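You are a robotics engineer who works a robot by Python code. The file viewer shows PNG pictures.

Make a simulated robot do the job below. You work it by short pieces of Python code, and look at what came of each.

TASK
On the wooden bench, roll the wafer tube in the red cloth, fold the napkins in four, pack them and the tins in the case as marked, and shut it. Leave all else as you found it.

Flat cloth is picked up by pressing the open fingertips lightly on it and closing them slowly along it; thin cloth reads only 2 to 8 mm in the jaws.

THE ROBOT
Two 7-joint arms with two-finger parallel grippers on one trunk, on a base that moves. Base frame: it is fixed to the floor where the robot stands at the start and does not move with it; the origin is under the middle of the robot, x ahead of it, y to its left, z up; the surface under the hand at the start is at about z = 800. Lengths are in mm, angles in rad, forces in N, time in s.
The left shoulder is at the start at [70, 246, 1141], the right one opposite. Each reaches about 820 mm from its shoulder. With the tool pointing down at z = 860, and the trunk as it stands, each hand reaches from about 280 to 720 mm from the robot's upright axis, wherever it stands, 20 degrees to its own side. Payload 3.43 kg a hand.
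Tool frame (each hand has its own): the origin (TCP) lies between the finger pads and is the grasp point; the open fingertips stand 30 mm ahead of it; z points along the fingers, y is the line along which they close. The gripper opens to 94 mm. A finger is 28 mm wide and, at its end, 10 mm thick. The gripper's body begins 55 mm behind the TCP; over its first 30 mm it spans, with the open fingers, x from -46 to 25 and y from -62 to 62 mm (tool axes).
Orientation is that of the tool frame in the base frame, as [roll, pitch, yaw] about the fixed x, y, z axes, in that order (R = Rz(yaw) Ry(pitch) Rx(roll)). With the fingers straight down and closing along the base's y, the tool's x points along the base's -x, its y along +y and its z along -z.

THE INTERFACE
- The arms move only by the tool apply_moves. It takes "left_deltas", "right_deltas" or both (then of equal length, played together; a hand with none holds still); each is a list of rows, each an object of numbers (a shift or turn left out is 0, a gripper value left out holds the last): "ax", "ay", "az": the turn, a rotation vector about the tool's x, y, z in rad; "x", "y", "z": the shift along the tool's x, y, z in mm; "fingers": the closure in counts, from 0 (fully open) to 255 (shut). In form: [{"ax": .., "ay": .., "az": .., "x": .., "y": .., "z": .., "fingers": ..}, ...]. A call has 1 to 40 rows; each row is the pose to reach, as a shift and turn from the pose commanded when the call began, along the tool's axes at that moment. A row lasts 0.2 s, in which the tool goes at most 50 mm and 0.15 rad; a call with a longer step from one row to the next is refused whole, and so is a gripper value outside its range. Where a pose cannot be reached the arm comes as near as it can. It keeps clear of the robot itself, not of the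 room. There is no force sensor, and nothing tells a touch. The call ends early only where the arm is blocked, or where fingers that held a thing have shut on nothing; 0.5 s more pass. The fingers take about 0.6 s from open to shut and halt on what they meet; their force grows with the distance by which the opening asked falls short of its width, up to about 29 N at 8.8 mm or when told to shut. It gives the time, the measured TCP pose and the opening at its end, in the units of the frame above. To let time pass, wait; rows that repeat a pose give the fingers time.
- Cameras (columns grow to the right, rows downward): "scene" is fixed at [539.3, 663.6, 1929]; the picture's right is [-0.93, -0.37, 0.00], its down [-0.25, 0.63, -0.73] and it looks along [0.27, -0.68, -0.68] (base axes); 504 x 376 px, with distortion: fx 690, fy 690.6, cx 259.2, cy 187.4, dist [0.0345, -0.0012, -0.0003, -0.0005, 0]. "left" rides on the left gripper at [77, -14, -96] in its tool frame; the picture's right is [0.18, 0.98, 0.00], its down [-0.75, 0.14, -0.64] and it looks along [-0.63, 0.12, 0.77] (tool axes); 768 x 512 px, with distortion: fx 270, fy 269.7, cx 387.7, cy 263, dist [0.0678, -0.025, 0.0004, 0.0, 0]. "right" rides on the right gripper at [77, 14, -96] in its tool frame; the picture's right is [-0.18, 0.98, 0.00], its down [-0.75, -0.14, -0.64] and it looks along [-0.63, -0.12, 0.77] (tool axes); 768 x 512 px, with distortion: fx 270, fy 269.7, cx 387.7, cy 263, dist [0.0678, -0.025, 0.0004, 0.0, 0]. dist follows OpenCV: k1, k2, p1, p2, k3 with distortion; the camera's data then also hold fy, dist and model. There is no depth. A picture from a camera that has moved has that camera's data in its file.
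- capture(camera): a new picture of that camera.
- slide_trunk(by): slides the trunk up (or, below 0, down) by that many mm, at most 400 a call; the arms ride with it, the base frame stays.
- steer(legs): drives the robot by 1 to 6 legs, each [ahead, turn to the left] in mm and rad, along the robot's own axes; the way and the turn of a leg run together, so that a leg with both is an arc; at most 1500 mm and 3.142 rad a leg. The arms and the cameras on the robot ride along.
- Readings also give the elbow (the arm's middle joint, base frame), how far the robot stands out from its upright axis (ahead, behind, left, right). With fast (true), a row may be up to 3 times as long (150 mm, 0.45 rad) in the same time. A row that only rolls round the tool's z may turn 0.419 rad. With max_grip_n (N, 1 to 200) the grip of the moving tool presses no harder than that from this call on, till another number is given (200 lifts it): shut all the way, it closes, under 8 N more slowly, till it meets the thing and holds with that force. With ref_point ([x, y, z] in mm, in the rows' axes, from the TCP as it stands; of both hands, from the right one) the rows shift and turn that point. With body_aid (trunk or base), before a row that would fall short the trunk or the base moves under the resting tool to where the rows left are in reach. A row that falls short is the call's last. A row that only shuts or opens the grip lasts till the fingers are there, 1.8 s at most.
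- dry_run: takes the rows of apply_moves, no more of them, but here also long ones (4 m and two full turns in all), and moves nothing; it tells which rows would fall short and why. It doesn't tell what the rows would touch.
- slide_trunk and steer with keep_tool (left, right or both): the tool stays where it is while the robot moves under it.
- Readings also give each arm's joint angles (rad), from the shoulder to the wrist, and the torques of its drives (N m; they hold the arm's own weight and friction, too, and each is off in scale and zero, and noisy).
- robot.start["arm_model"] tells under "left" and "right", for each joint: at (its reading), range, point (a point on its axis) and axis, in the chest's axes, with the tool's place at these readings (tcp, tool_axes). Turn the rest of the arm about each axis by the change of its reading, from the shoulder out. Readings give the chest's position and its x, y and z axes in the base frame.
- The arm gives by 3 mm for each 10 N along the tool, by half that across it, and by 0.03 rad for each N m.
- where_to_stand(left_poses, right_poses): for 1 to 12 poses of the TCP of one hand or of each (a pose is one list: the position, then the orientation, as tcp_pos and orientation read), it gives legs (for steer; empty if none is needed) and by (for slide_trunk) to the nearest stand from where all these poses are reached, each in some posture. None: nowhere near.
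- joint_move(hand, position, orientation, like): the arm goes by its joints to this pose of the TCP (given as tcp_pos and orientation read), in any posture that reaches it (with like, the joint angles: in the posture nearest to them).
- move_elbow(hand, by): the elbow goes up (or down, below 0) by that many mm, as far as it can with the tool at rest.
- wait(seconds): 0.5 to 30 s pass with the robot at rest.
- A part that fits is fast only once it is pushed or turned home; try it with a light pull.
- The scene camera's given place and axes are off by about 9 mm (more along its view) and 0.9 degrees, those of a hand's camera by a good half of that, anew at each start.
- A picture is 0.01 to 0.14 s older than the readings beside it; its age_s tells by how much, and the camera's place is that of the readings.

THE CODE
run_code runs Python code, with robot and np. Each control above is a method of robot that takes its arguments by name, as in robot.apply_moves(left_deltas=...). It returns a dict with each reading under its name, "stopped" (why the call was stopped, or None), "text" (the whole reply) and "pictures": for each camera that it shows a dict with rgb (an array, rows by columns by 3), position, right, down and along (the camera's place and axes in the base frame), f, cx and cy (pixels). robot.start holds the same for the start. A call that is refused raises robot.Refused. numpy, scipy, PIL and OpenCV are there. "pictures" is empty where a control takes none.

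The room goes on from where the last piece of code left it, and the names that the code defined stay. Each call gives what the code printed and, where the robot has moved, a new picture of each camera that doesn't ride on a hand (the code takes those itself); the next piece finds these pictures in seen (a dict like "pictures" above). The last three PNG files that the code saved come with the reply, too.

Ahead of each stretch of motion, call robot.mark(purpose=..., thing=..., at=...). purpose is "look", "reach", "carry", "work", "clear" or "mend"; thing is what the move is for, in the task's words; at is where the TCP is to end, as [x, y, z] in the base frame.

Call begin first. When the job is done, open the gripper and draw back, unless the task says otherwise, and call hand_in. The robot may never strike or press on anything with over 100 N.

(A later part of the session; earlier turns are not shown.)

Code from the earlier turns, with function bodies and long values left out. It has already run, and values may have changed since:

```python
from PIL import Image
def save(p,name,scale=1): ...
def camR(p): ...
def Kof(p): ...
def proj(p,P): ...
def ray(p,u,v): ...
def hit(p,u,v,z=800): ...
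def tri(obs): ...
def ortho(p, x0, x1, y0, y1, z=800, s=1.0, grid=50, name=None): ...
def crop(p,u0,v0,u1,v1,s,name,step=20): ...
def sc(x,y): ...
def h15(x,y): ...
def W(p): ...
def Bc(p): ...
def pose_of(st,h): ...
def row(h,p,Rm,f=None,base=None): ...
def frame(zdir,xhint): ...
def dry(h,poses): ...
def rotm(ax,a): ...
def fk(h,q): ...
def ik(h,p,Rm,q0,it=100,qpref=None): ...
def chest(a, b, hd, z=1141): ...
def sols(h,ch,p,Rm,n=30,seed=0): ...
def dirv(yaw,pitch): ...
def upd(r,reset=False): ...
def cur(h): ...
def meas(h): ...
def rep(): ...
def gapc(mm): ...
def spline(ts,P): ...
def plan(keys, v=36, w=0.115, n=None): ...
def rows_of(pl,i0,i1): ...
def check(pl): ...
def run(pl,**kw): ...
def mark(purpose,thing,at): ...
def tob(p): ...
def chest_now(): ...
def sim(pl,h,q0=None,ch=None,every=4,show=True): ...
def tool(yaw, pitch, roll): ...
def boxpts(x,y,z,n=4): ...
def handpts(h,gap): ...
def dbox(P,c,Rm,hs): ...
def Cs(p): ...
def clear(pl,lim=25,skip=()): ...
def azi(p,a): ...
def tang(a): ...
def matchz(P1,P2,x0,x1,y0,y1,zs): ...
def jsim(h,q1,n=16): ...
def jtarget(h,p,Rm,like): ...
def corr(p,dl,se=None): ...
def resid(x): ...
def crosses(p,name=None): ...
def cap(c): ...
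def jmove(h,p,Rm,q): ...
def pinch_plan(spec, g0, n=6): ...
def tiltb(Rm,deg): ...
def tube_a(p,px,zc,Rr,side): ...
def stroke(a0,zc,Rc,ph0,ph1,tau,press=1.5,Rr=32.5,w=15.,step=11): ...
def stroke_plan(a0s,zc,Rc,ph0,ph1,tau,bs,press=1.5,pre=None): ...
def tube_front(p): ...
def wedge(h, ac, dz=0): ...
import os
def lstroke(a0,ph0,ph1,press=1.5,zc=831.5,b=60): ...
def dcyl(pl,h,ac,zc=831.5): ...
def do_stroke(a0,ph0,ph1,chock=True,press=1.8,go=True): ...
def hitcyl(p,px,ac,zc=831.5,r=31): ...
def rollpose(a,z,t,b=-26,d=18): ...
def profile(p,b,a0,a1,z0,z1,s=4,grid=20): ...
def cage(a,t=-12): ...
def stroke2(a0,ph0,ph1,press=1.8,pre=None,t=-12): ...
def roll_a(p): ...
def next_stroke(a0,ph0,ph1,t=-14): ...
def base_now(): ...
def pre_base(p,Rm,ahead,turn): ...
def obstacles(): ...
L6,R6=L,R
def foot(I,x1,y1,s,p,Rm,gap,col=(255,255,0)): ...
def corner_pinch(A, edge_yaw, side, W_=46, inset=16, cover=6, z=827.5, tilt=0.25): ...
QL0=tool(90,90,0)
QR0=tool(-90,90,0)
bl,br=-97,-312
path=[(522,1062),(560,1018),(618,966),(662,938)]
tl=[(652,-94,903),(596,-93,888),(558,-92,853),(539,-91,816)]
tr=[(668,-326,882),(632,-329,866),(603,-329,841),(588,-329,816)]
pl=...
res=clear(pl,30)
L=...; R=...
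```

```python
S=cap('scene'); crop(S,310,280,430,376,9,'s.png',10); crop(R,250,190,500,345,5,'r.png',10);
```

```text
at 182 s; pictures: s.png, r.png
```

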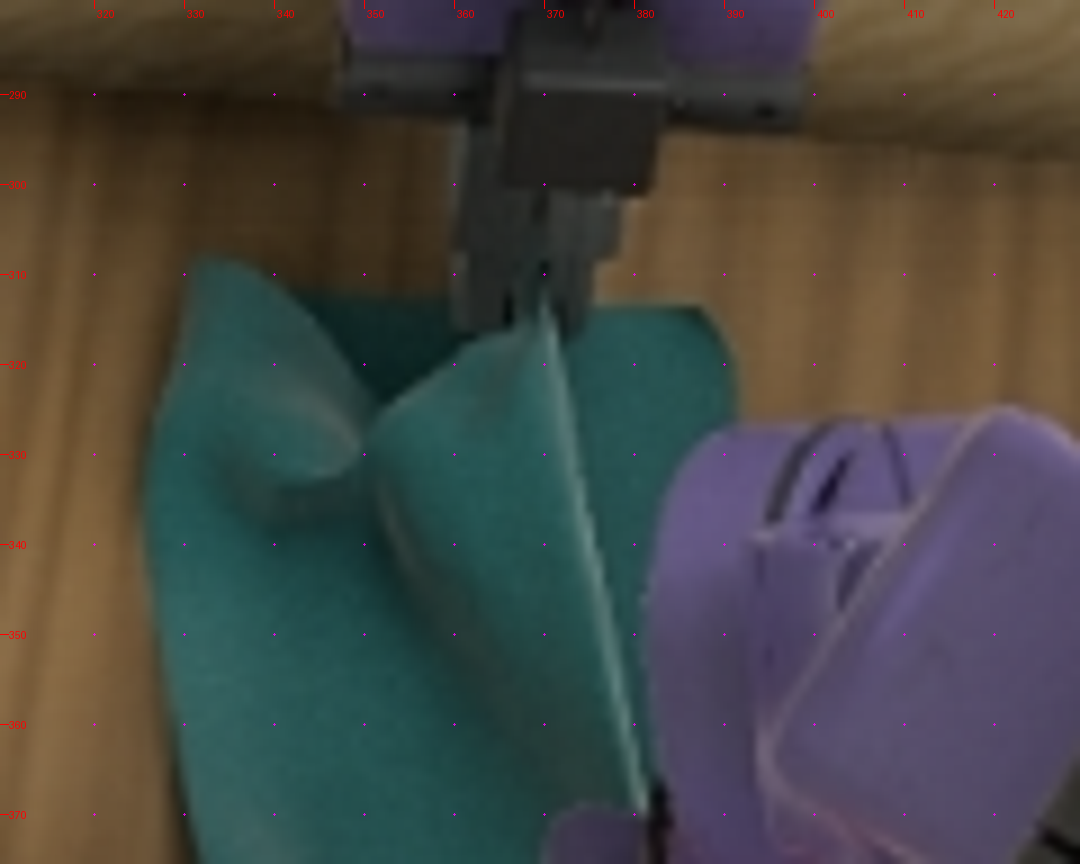

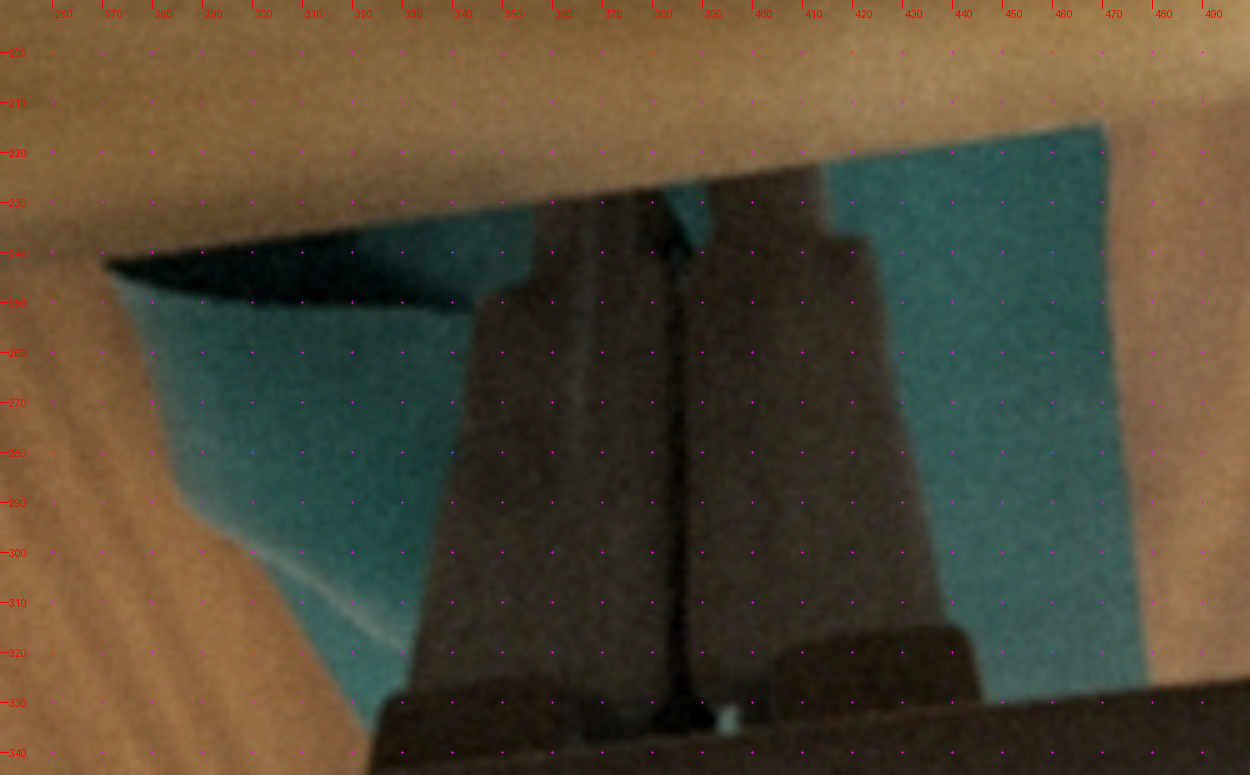

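```python
mark('work','teal napkin',[522,-88,843])
pl=plan({'left':[([522,-88,843],tool(96,90,0))],'right':[([553,-326,843],tool(-84,90,0))]},v=10); clear(pl,25); run(pl,max_grip_n=25); rep()
L=cap('left');R=cap('right');S=cap('scene'); crop(S,310,280,430,376,8,'s.png',10)
M=Image.new('RGB',(1500,750)); M.paste(ortho(L,450,750,-360,-60,z=803,s=2.5,grid=20),(0,0)); M.paste(ortho(R,450,750,-360,-60,z=803,s=2.5,grid=20),(750,0)); M.save('m.png')
```

```text
clear {('left', 'fing', 'bench'): (13.0, 3), ('right', 'fing', 'bench'): (13.0, 3), ('right', 'cam', 'caseL'): (21.9, 3), 'hands': (128, 3)}
left p [522.3 -88.9 842.9] cmd [522. -88. 843.] z [-0. -0. -1.] x [-0.1   0.99 -0.  ] gap 2.0 q [ 2.24  0.07  0.64  2.08 -0.94 -0.68  0.35] elb [ 510.  111. 1303.]
right p [ 552.6 -325.4  842.8] cmd [ 553. -326.  843.] z [-0.  0. -1.] x [ 0.1 -1.  -0. ] gap 6.1 q [ 2.07  0.57  0.66  1.95 -1.06 -1.01 -0.53] elb [ 363. -507. 1244.]
t 183.1 base [151. -63.] -12.7 chest [ 151.  -63. 1142.] stopped None
at 183 s; pictures: scene, s.png, m.png
```

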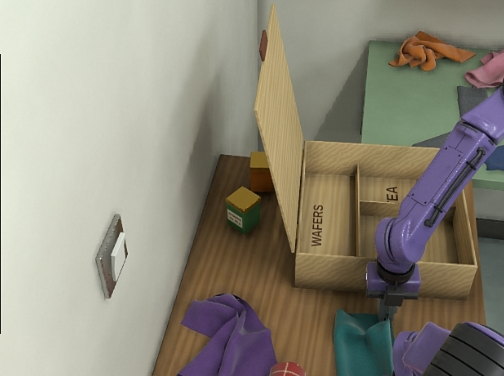

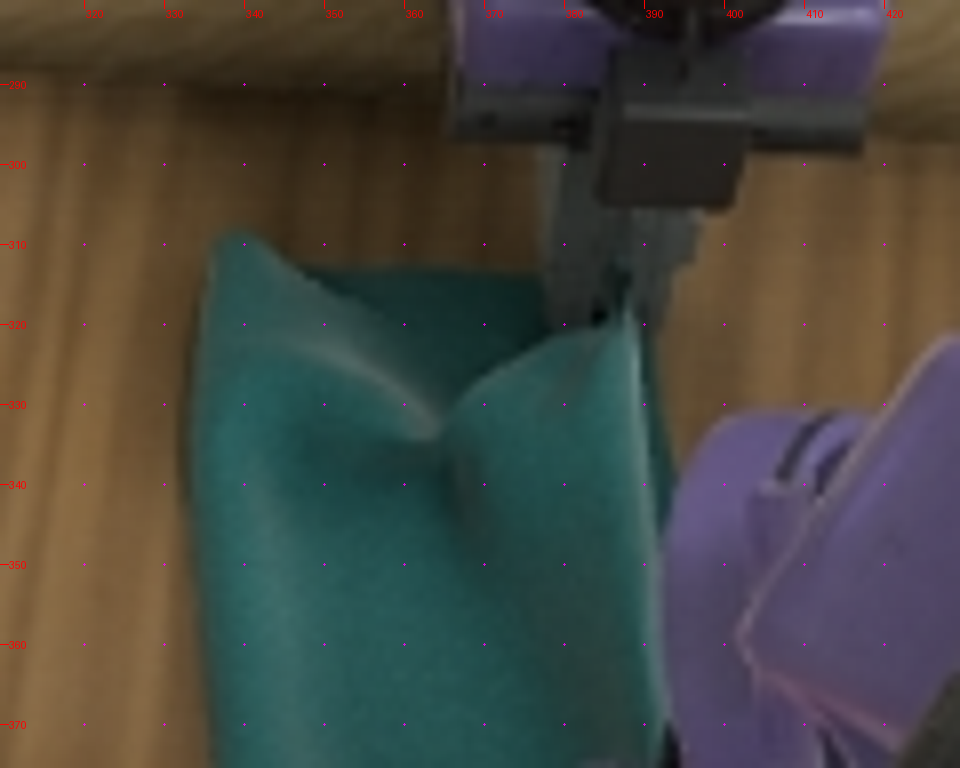

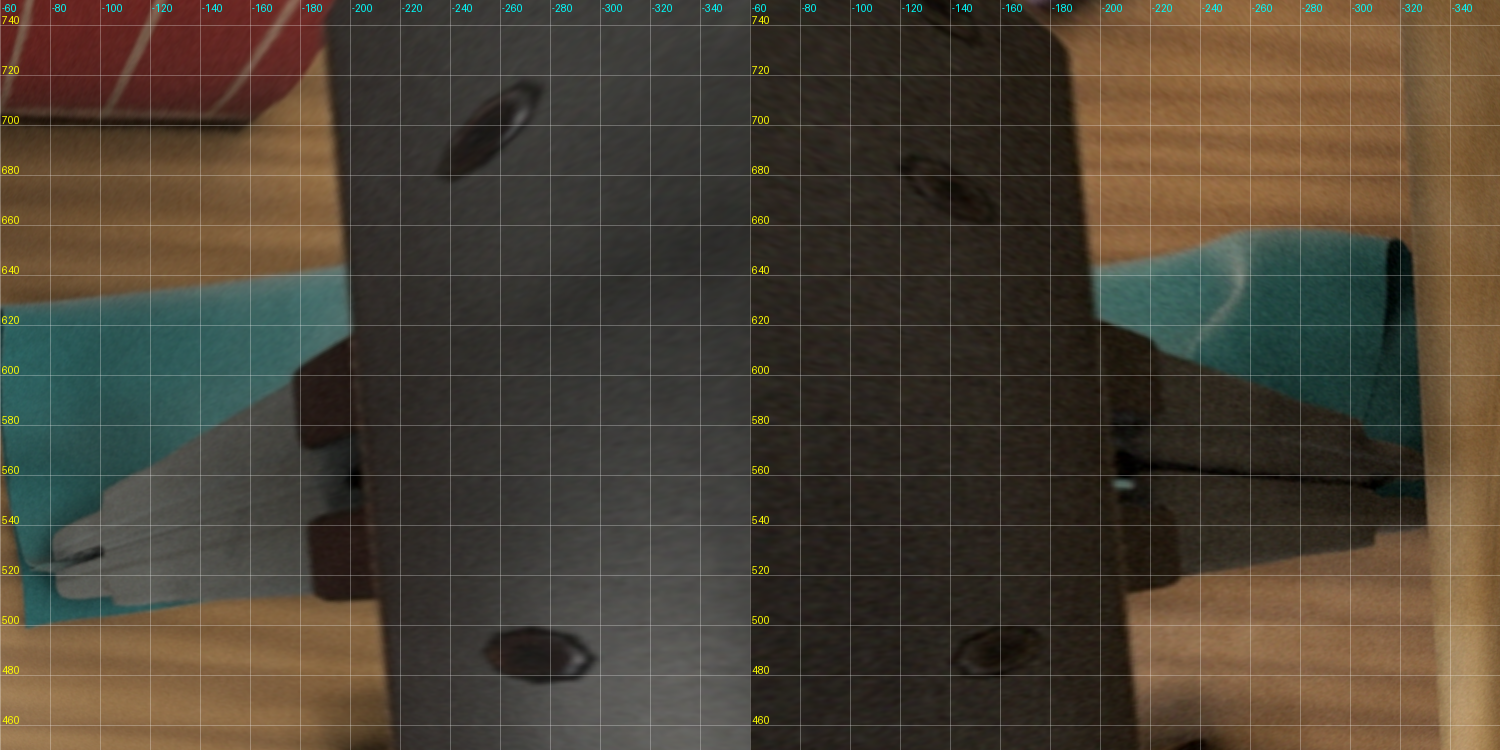

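```python
def release_plan(spec,gap=26,v=22):
    keys={h:[(None,None,gap)]+ks for h,ks in spec.items()}
    pl=plan(keys,v=v,n=[2]+[0]*(len(next(iter(keys.values())))-1),w=0.14)
    for h in pl: pl[h]=[(p,Q,min(f,gapc(gap))) for p,Q,f in pl[h]]
    return pl
pl=release_plan({'left':[([517,-87,868],None,26),([535,-80,965],None,40)],'right':[([549,-326,868],None,26),([560,-305,975],None,40)]})
mark('clear','teal napkin',[535,-80,965]); run(pl); rep()
L=cap('left');R=cap('right');S=cap('scene'); crop(S,310,280,430,376,8,'s.png',10)
M=Image.new('RGB',(1500,750)); M.paste(ortho(L,450,750,-350,-50,z=803,s=2.5,grid=20),(0,0)); M.paste(ortho(R,450,750,-350,-50,z=803,s=2.5,grid=20),(750,0)); M.save('m.png')
M=Image.new('RGB',(1400,900)); M.paste(crop(L,320,90,520,345,3.5,'t.png',0),(0,0)); M.paste(crop(R,270,90,470,345,3.5,'t.png',0),(700,0)); M.save('l.png'); os.remove('t.png')
```

```text
left p [535.1 -80.4 965.4] cmd [535. -80. 965.] z [ 0.  0. -1.] x [-0.1   0.99  0.  ] gap 40.0 q [ 2.48  0.3   0.78  2.13 -0.6  -1.03  0.23] elb [ 472.  185. 1352.]
right p [ 560.  -305.1  974.6] cmd [ 560. -305.  975.] z [ 0.  0. -1.] x [ 0.11 -0.99 -0.  ] gap 40.0 q [ 2.34  0.6   0.78  1.98 -0.7  -1.31 -0.53] elb [ 324. -504. 1300.]
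t 185.7 base [151. -63.] -12.7 chest [ 151.  -63. 1141.] stopped None
at 186 s; pictures: scene, s.png, m.png, l.png
```

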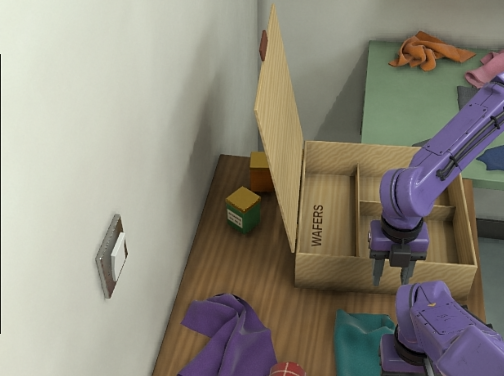

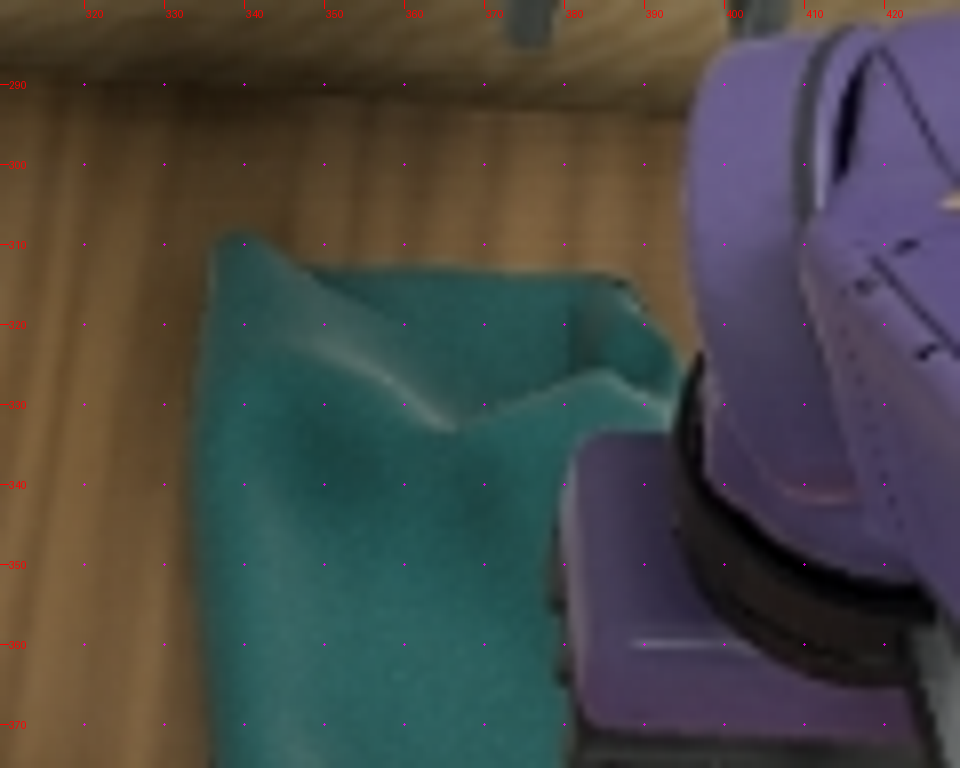

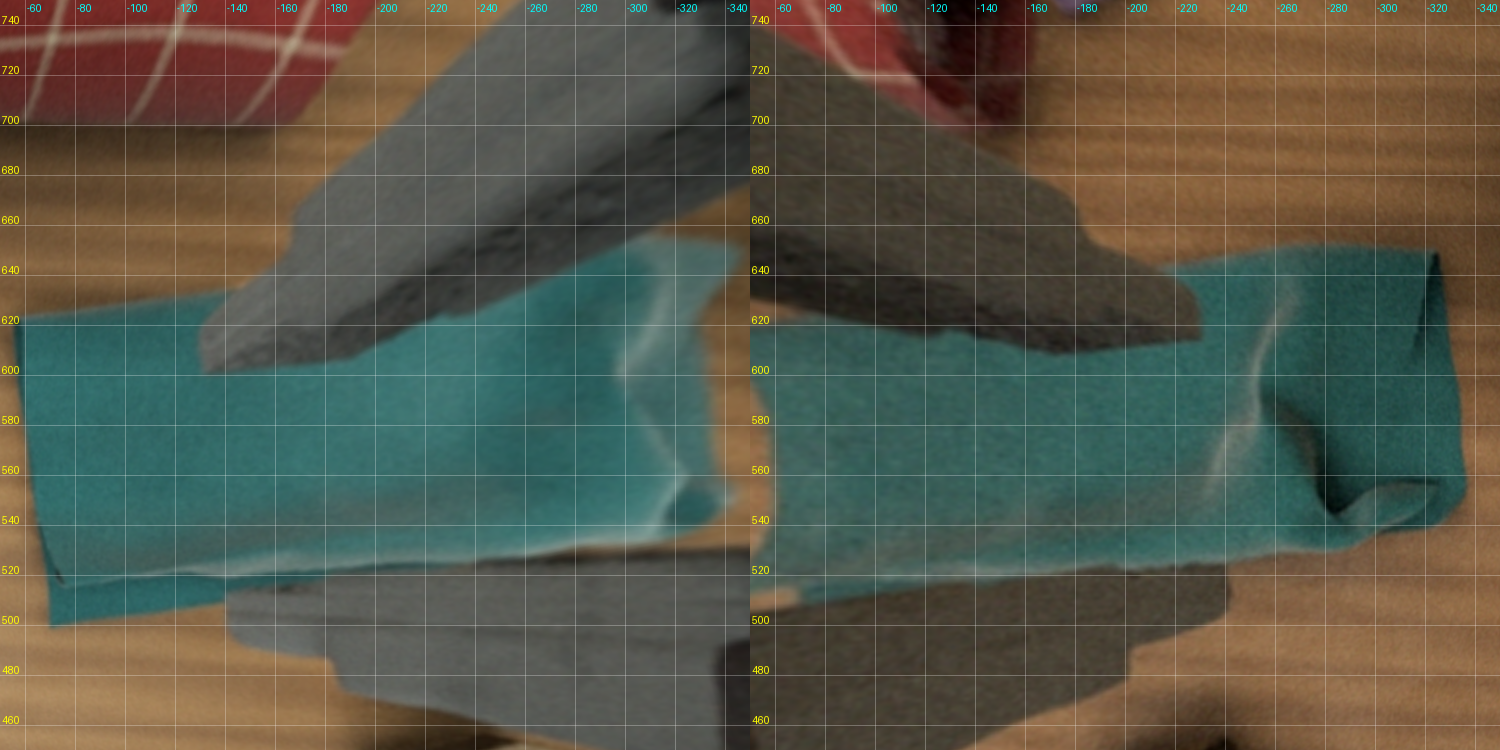

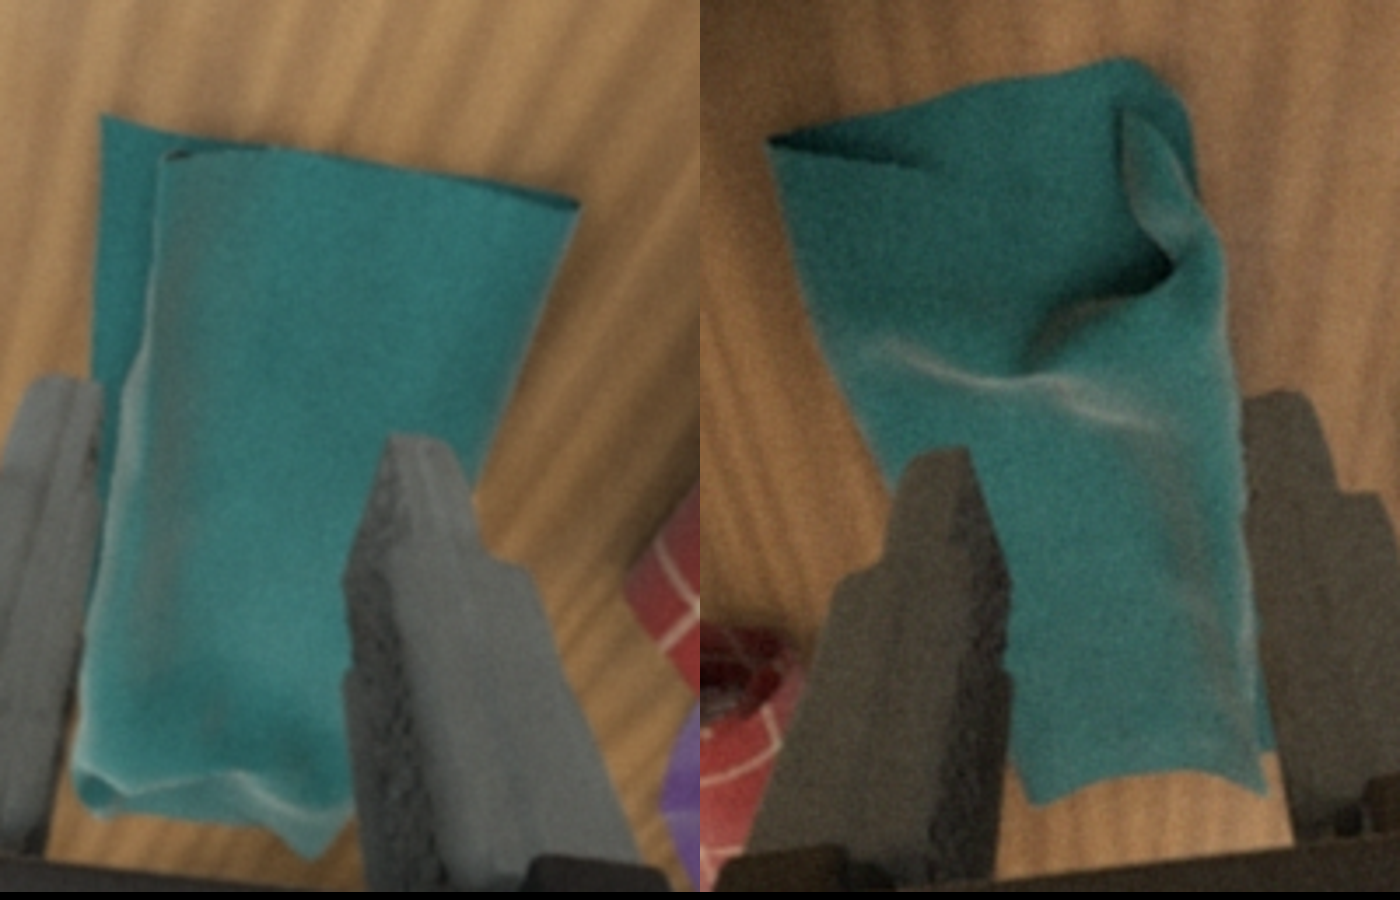

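```python
cT=np.array([580,-197,827.5]); QT=tool(187,90,0)
pl=plan({'right':[([572,-235,930],tool(215,90,0),72),(cT+[0,0,30],QT,72),(cT,QT,72)],'left':[([560,-10,975],None),([580,20,975],tool(93,90,0)),(None,None)]},v=[32,28,9],w=0.14)
res=clear(pl,30)
if check(pl) and res['hands'][0]>25:
    mark('reach','teal napkin',cT); run(pl); rep()
    R=cap('right'); save(R,'r0.png',1.2)
    mark('work','teal napkin',cT); run(pinch_plan({'right':[0,0,1.0]},72,n=10),max_grip_n=25); rep()
    L=cap('left');R=cap('right'); save(R,'r.png',1.5); save(L,'l.png',1.5)
```

```text
clear {('right', 'fing', 'bench'): (-2.5, 15), 'hands': (103, 5)}
16 rows: every row is in reach
left p [580.4  19.1 975.2] cmd [580.  20. 975.] z [ 0.    0.01 -1.  ] x [-0.06  1.    0.  ] gap 40.0 q [ 2.57  0.61  0.58  2.19 -0.68 -1.17  0.01] elb [ 456.  278. 1335.]
right p [ 580.  -196.7  831.5] cmd [ 580.  -197.   827.5] z [ 0. -0. -1.] x [-0.99 -0.12 -0.  ] gap 72.2 q [ 2.18 -0.11  0.52  1.74 -0.5  -0.69  0.82] elb [ 418. -326. 1285.]
t 190.0 base [151. -63.] -12.7 chest [ 150.  -63. 1142.] stopped None
left p [580.9  19.1 975.1] cmd [580.  20. 975.] z [ 0.    0.01 -1.  ] x [-0.05  1.    0.  ] gap 40.0 q [ 2.57  0.61  0.58  2.19 -0.68 -1.17  0.01] elb [ 456.  278. 1335.]
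right p [ 580.8 -197.1  831.6] cmd [ 580.  -197.   828.5] z [ 0. -0. -1.] x [-0.99 -0.12 -0.  ] gap 2.5 q [ 2.17 -0.1   0.53  1.74 -0.53 -0.7   0.85] elb [ 419. -331. 1284.]
t 193.4 base [151. -63.] -12.7 chest [ 151.  -63. 1142.] stopped None
at 193 s; pictures: scene, r0.png, r.png, l.png
```

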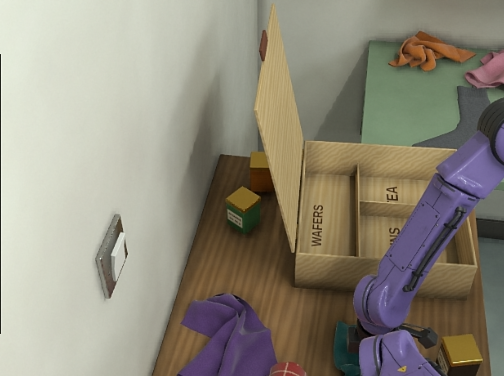

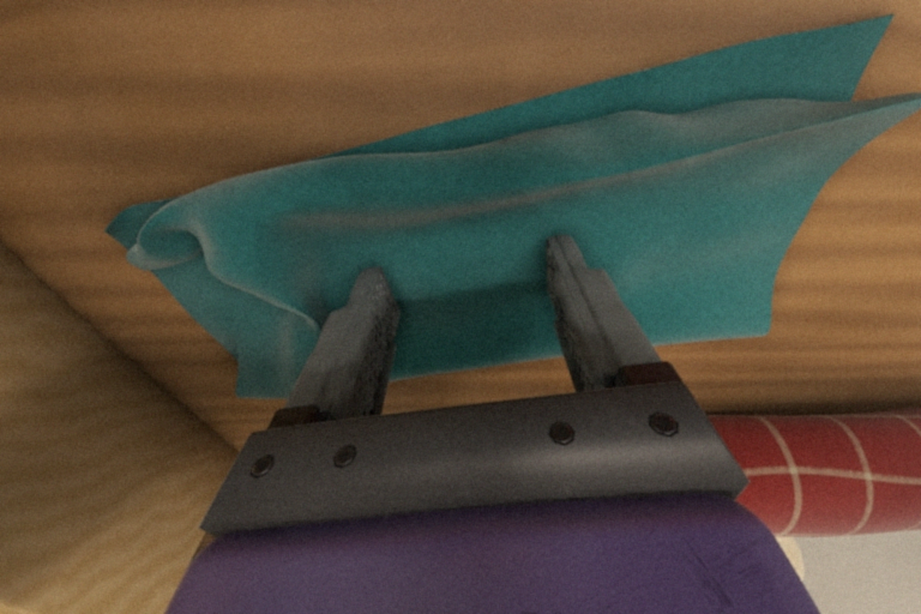

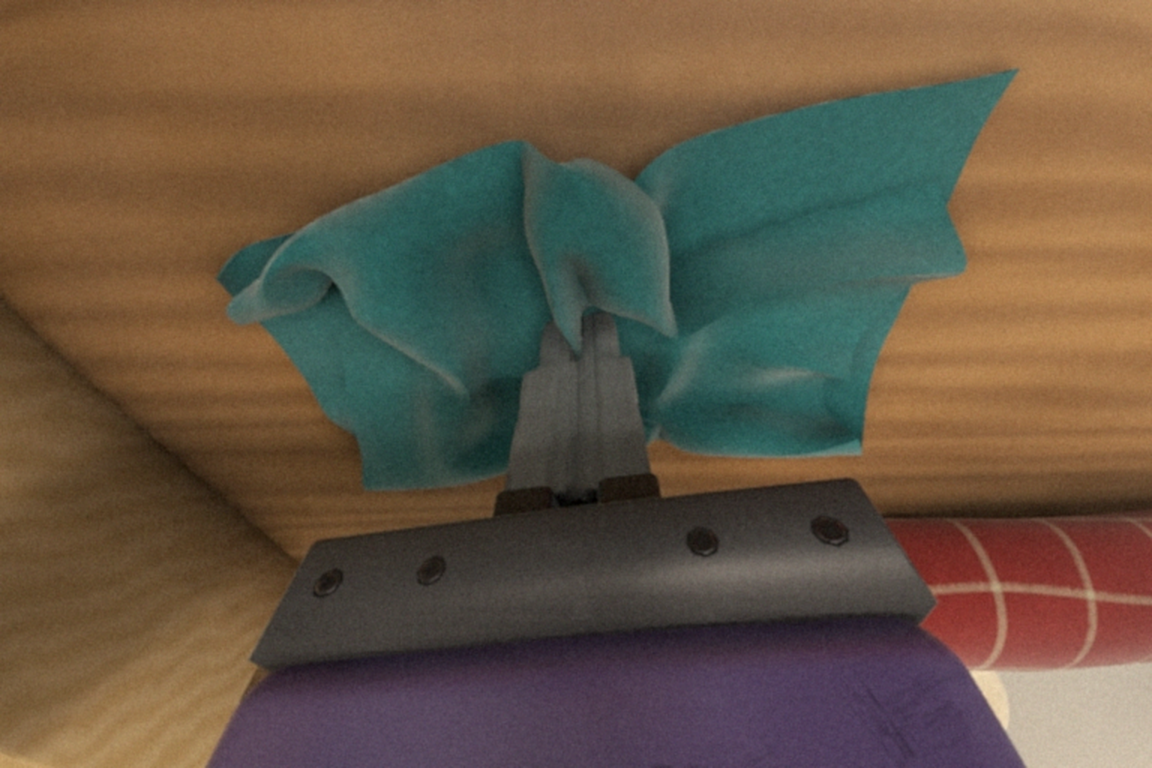

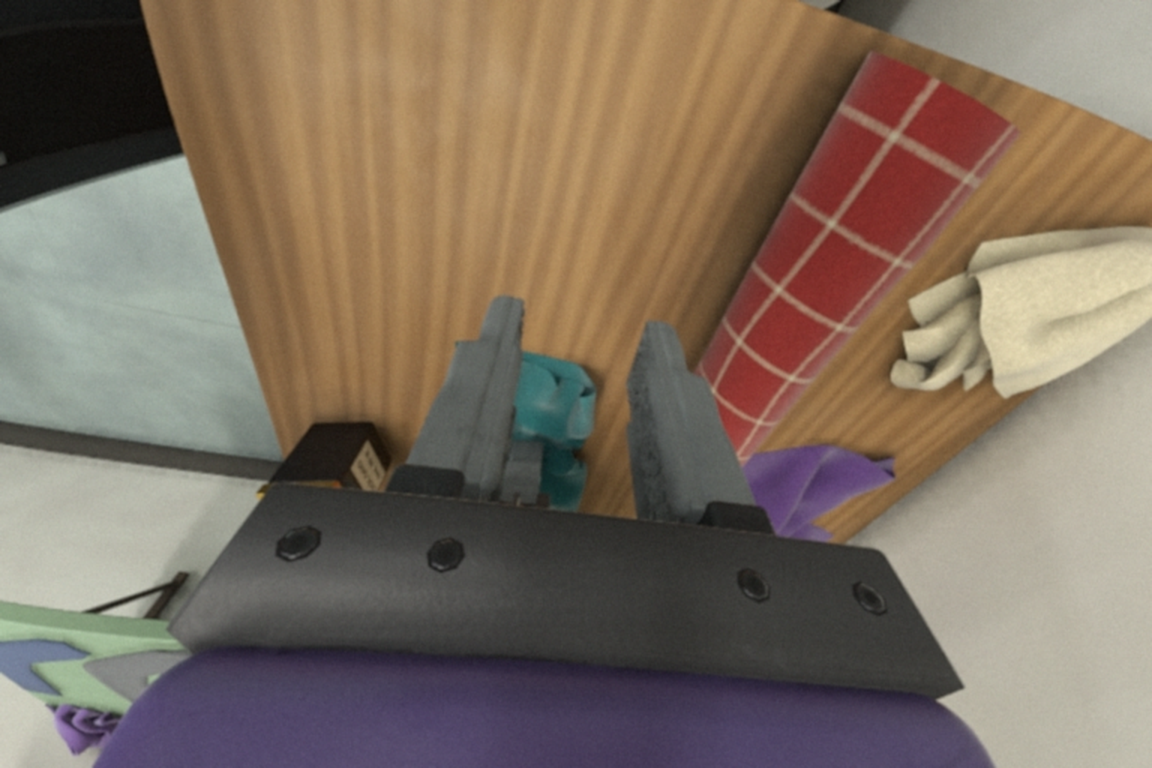

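```python
import inspect
rep()
L=cap('left'); R=cap('right'); S=cap('scene')
save(L,'L.png',1.5); save(R,'R.png',1.5); save(S,'S.png',2)
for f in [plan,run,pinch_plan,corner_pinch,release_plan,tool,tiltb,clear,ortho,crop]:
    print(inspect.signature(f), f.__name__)
```

```text
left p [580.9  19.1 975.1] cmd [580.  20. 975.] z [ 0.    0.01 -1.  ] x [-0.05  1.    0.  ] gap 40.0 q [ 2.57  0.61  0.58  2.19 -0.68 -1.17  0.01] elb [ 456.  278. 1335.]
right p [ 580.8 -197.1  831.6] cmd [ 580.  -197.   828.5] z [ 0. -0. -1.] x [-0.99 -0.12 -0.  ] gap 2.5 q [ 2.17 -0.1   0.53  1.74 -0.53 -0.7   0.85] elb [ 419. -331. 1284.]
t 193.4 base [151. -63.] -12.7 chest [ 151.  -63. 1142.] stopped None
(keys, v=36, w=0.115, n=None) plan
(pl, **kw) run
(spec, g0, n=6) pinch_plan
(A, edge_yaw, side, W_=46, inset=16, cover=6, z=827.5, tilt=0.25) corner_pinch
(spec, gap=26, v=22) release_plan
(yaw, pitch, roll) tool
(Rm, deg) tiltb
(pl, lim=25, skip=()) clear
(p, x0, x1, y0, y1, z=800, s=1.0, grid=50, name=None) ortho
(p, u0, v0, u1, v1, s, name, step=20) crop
at 193 s; pictures: L.png, R.png, S.png
```

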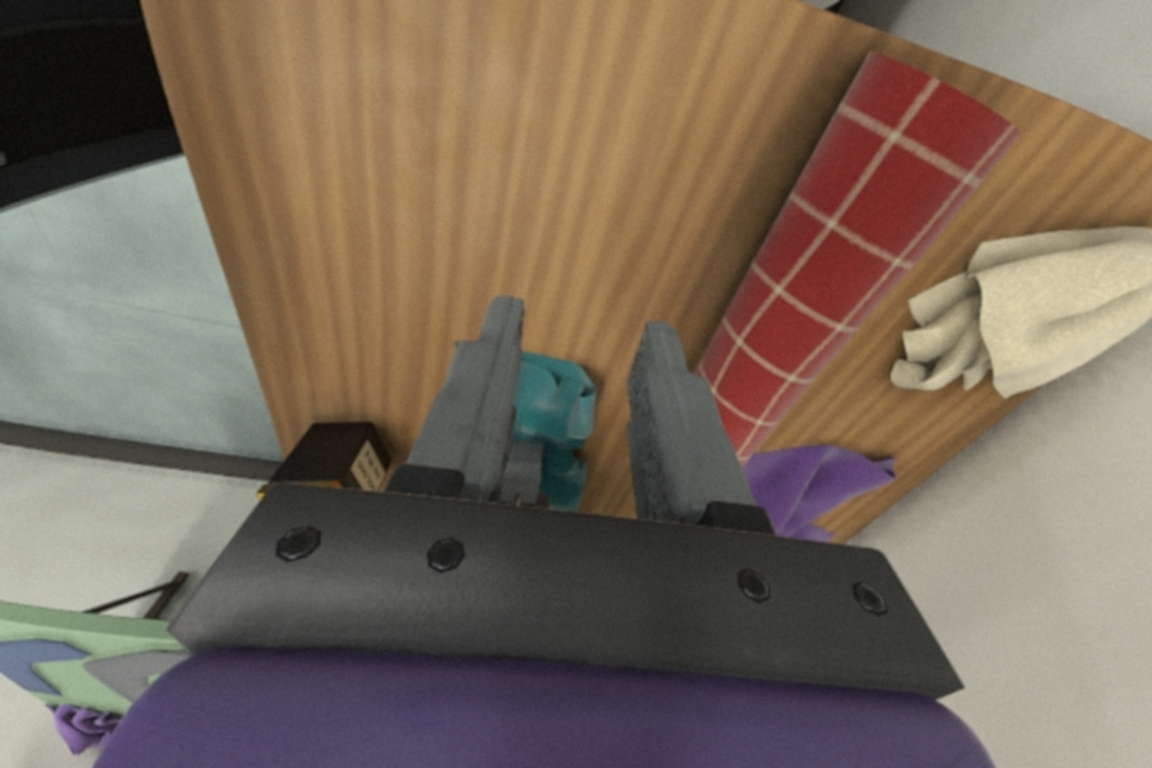

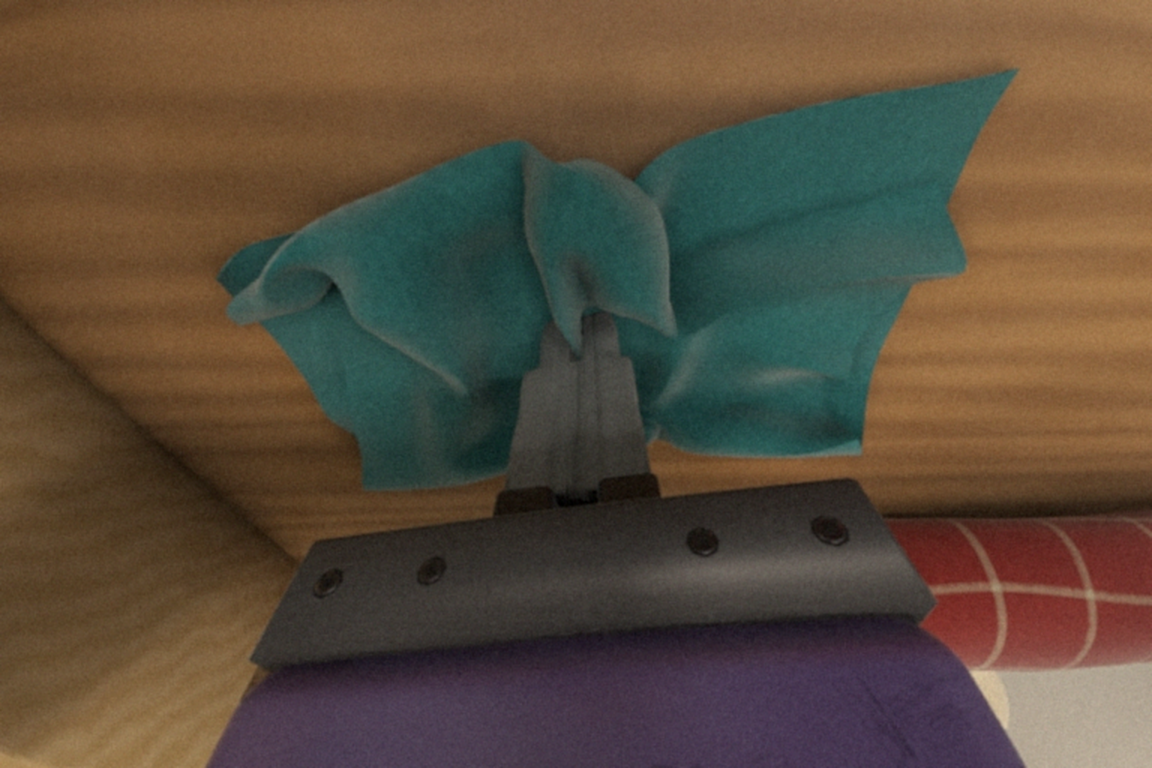

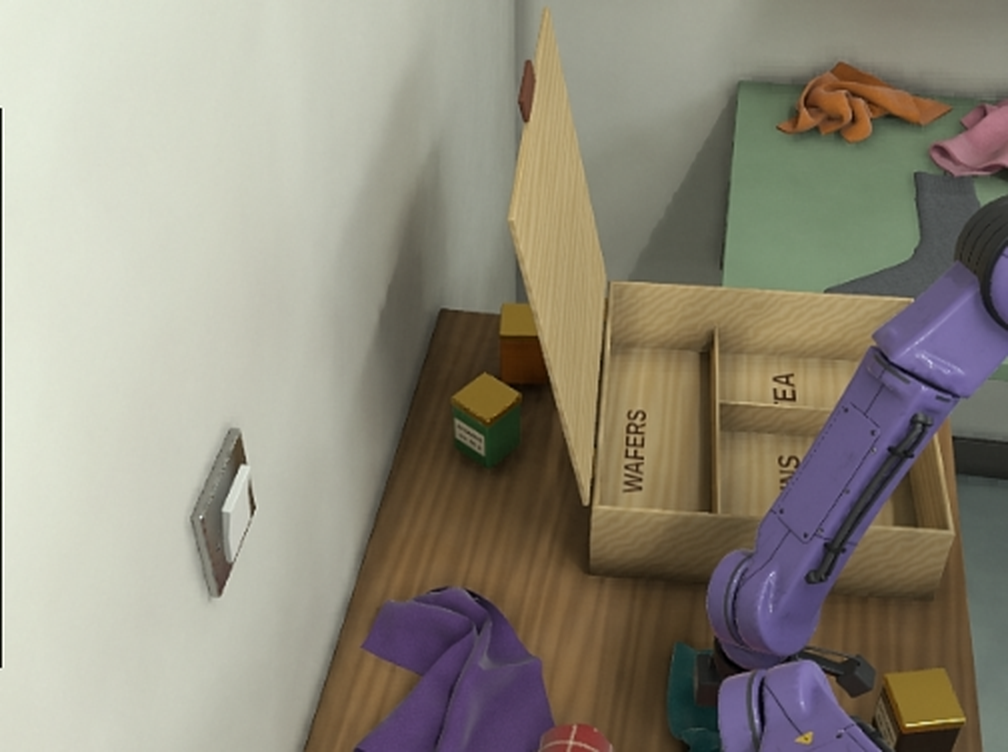

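```python
crop(R,130,30,450,340,3.5,'c1.png',20)
crop(R,380,30,700,340,3.5,'c2.png',20)
crop(L,300,200,440,360,6,'c3.png',20)
```

```text
at 193 s; pictures: c1.png, c2.png, c3.png
```

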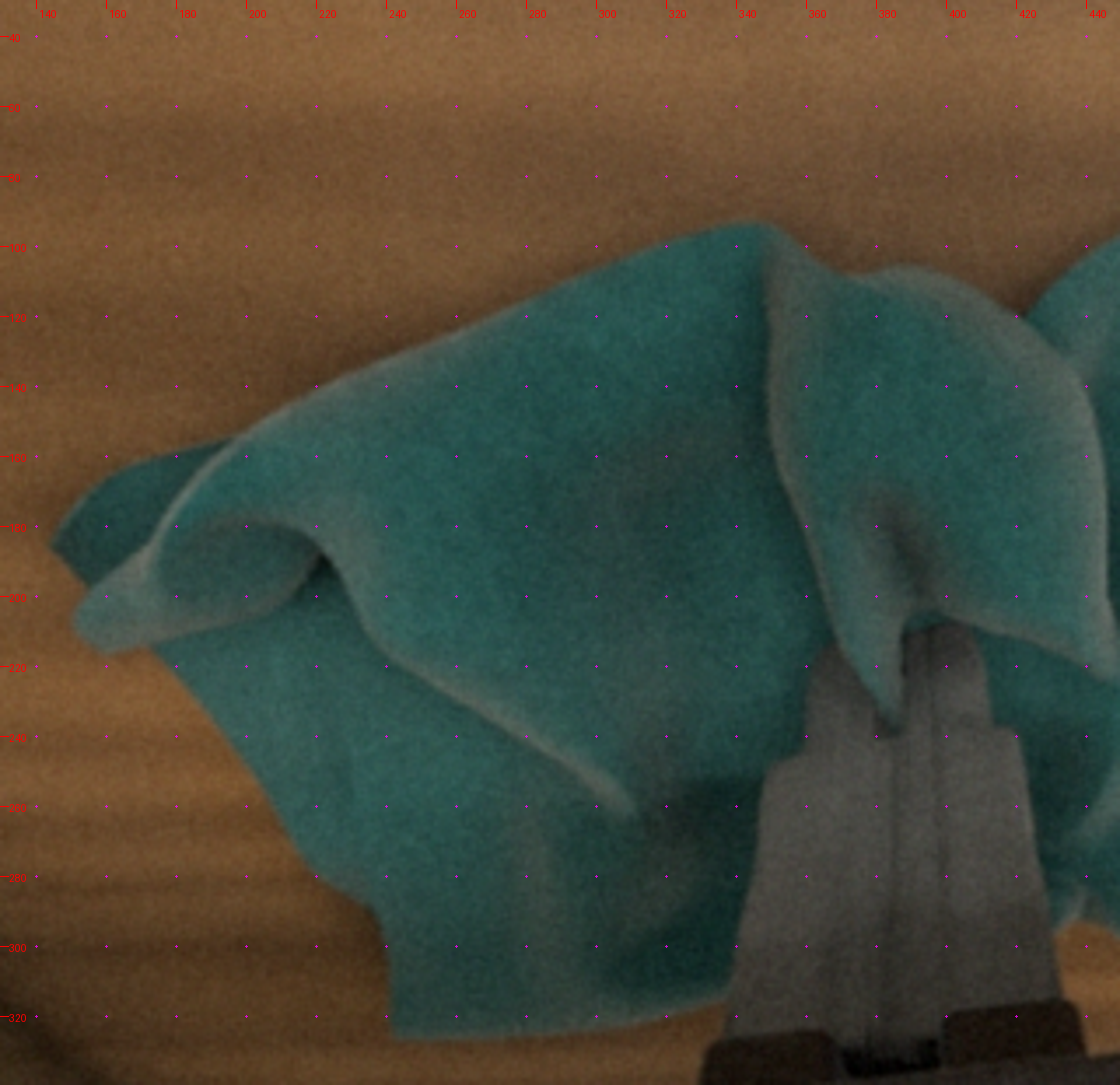

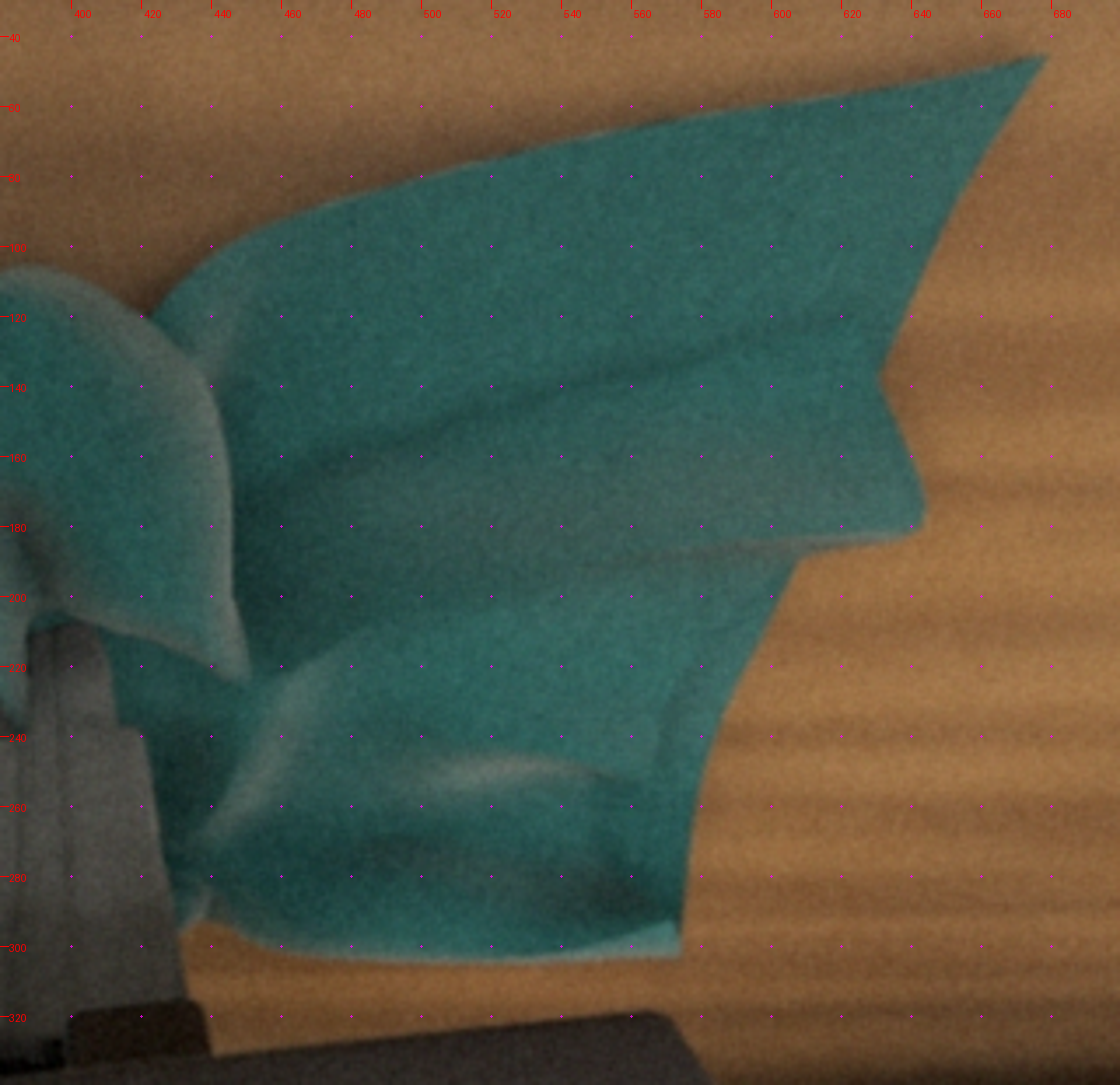

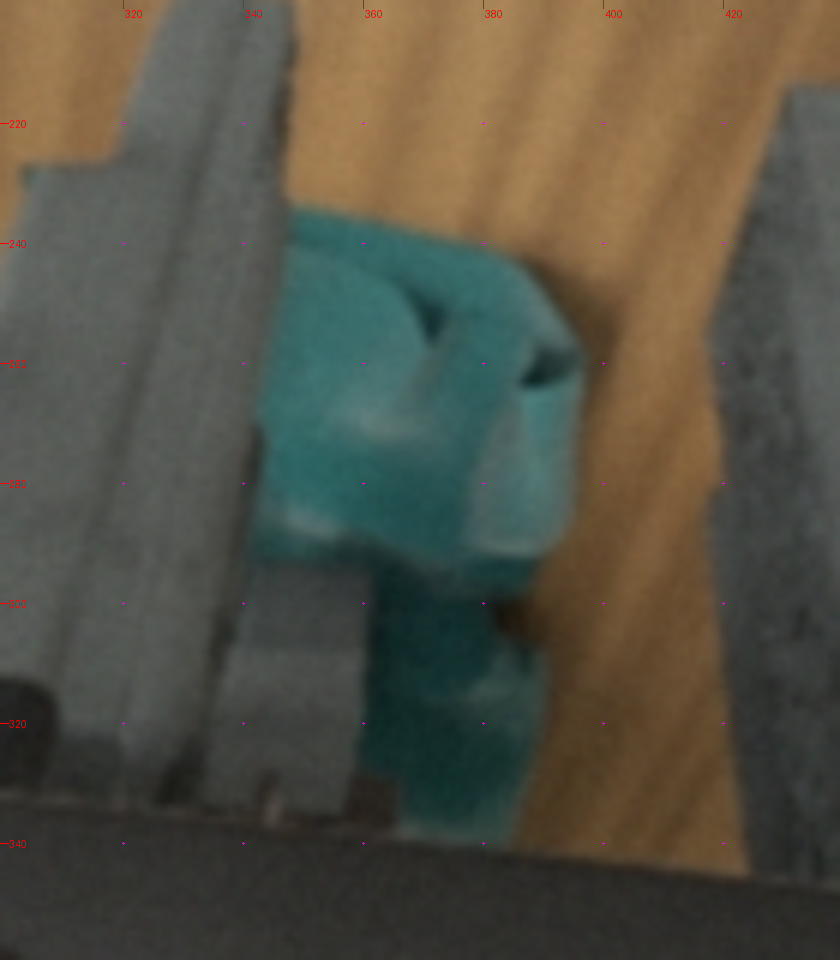

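```python
for n in ['L5','R5','L6','R6']:
    p=globals()[n]; print(n, Bc(np.array(p['position'])).round())
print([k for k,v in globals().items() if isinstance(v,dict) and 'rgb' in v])
for k,v in list(globals().items()):
    if isinstance(v,dict) and 'rgb' in v: print(k, v['rgb'].shape, Bc(np.array(v['position'])).round())
save(L6,'a.png',1.5); save(R6,'b.png',1.5)
ortho(R,470,700,-380,-20,803,3,20,'o.png')
```

```text
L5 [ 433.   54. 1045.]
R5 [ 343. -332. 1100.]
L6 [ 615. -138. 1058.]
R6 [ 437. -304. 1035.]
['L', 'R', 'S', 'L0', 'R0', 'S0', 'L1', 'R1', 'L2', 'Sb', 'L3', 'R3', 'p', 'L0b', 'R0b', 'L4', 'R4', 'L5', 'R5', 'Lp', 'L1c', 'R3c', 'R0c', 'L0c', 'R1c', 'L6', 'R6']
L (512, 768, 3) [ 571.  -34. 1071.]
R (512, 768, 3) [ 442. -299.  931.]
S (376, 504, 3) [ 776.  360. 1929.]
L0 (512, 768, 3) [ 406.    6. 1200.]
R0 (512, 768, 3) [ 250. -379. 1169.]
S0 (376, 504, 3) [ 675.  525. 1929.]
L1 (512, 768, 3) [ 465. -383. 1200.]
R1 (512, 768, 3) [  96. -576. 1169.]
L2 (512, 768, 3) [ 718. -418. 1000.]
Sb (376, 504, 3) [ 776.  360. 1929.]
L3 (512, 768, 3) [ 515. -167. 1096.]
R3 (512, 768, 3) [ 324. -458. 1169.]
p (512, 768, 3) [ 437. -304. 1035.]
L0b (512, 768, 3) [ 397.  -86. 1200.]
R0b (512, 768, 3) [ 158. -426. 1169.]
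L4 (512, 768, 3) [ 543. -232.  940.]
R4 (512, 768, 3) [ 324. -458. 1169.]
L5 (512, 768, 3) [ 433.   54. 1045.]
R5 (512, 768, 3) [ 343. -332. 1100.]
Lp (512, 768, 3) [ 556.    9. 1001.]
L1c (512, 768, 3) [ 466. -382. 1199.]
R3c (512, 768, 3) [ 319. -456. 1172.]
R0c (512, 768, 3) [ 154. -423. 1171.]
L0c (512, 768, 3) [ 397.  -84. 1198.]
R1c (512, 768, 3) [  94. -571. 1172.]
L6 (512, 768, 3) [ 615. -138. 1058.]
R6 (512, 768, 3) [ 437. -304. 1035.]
at 193 s; pictures: a.png, b.png, o.png
```

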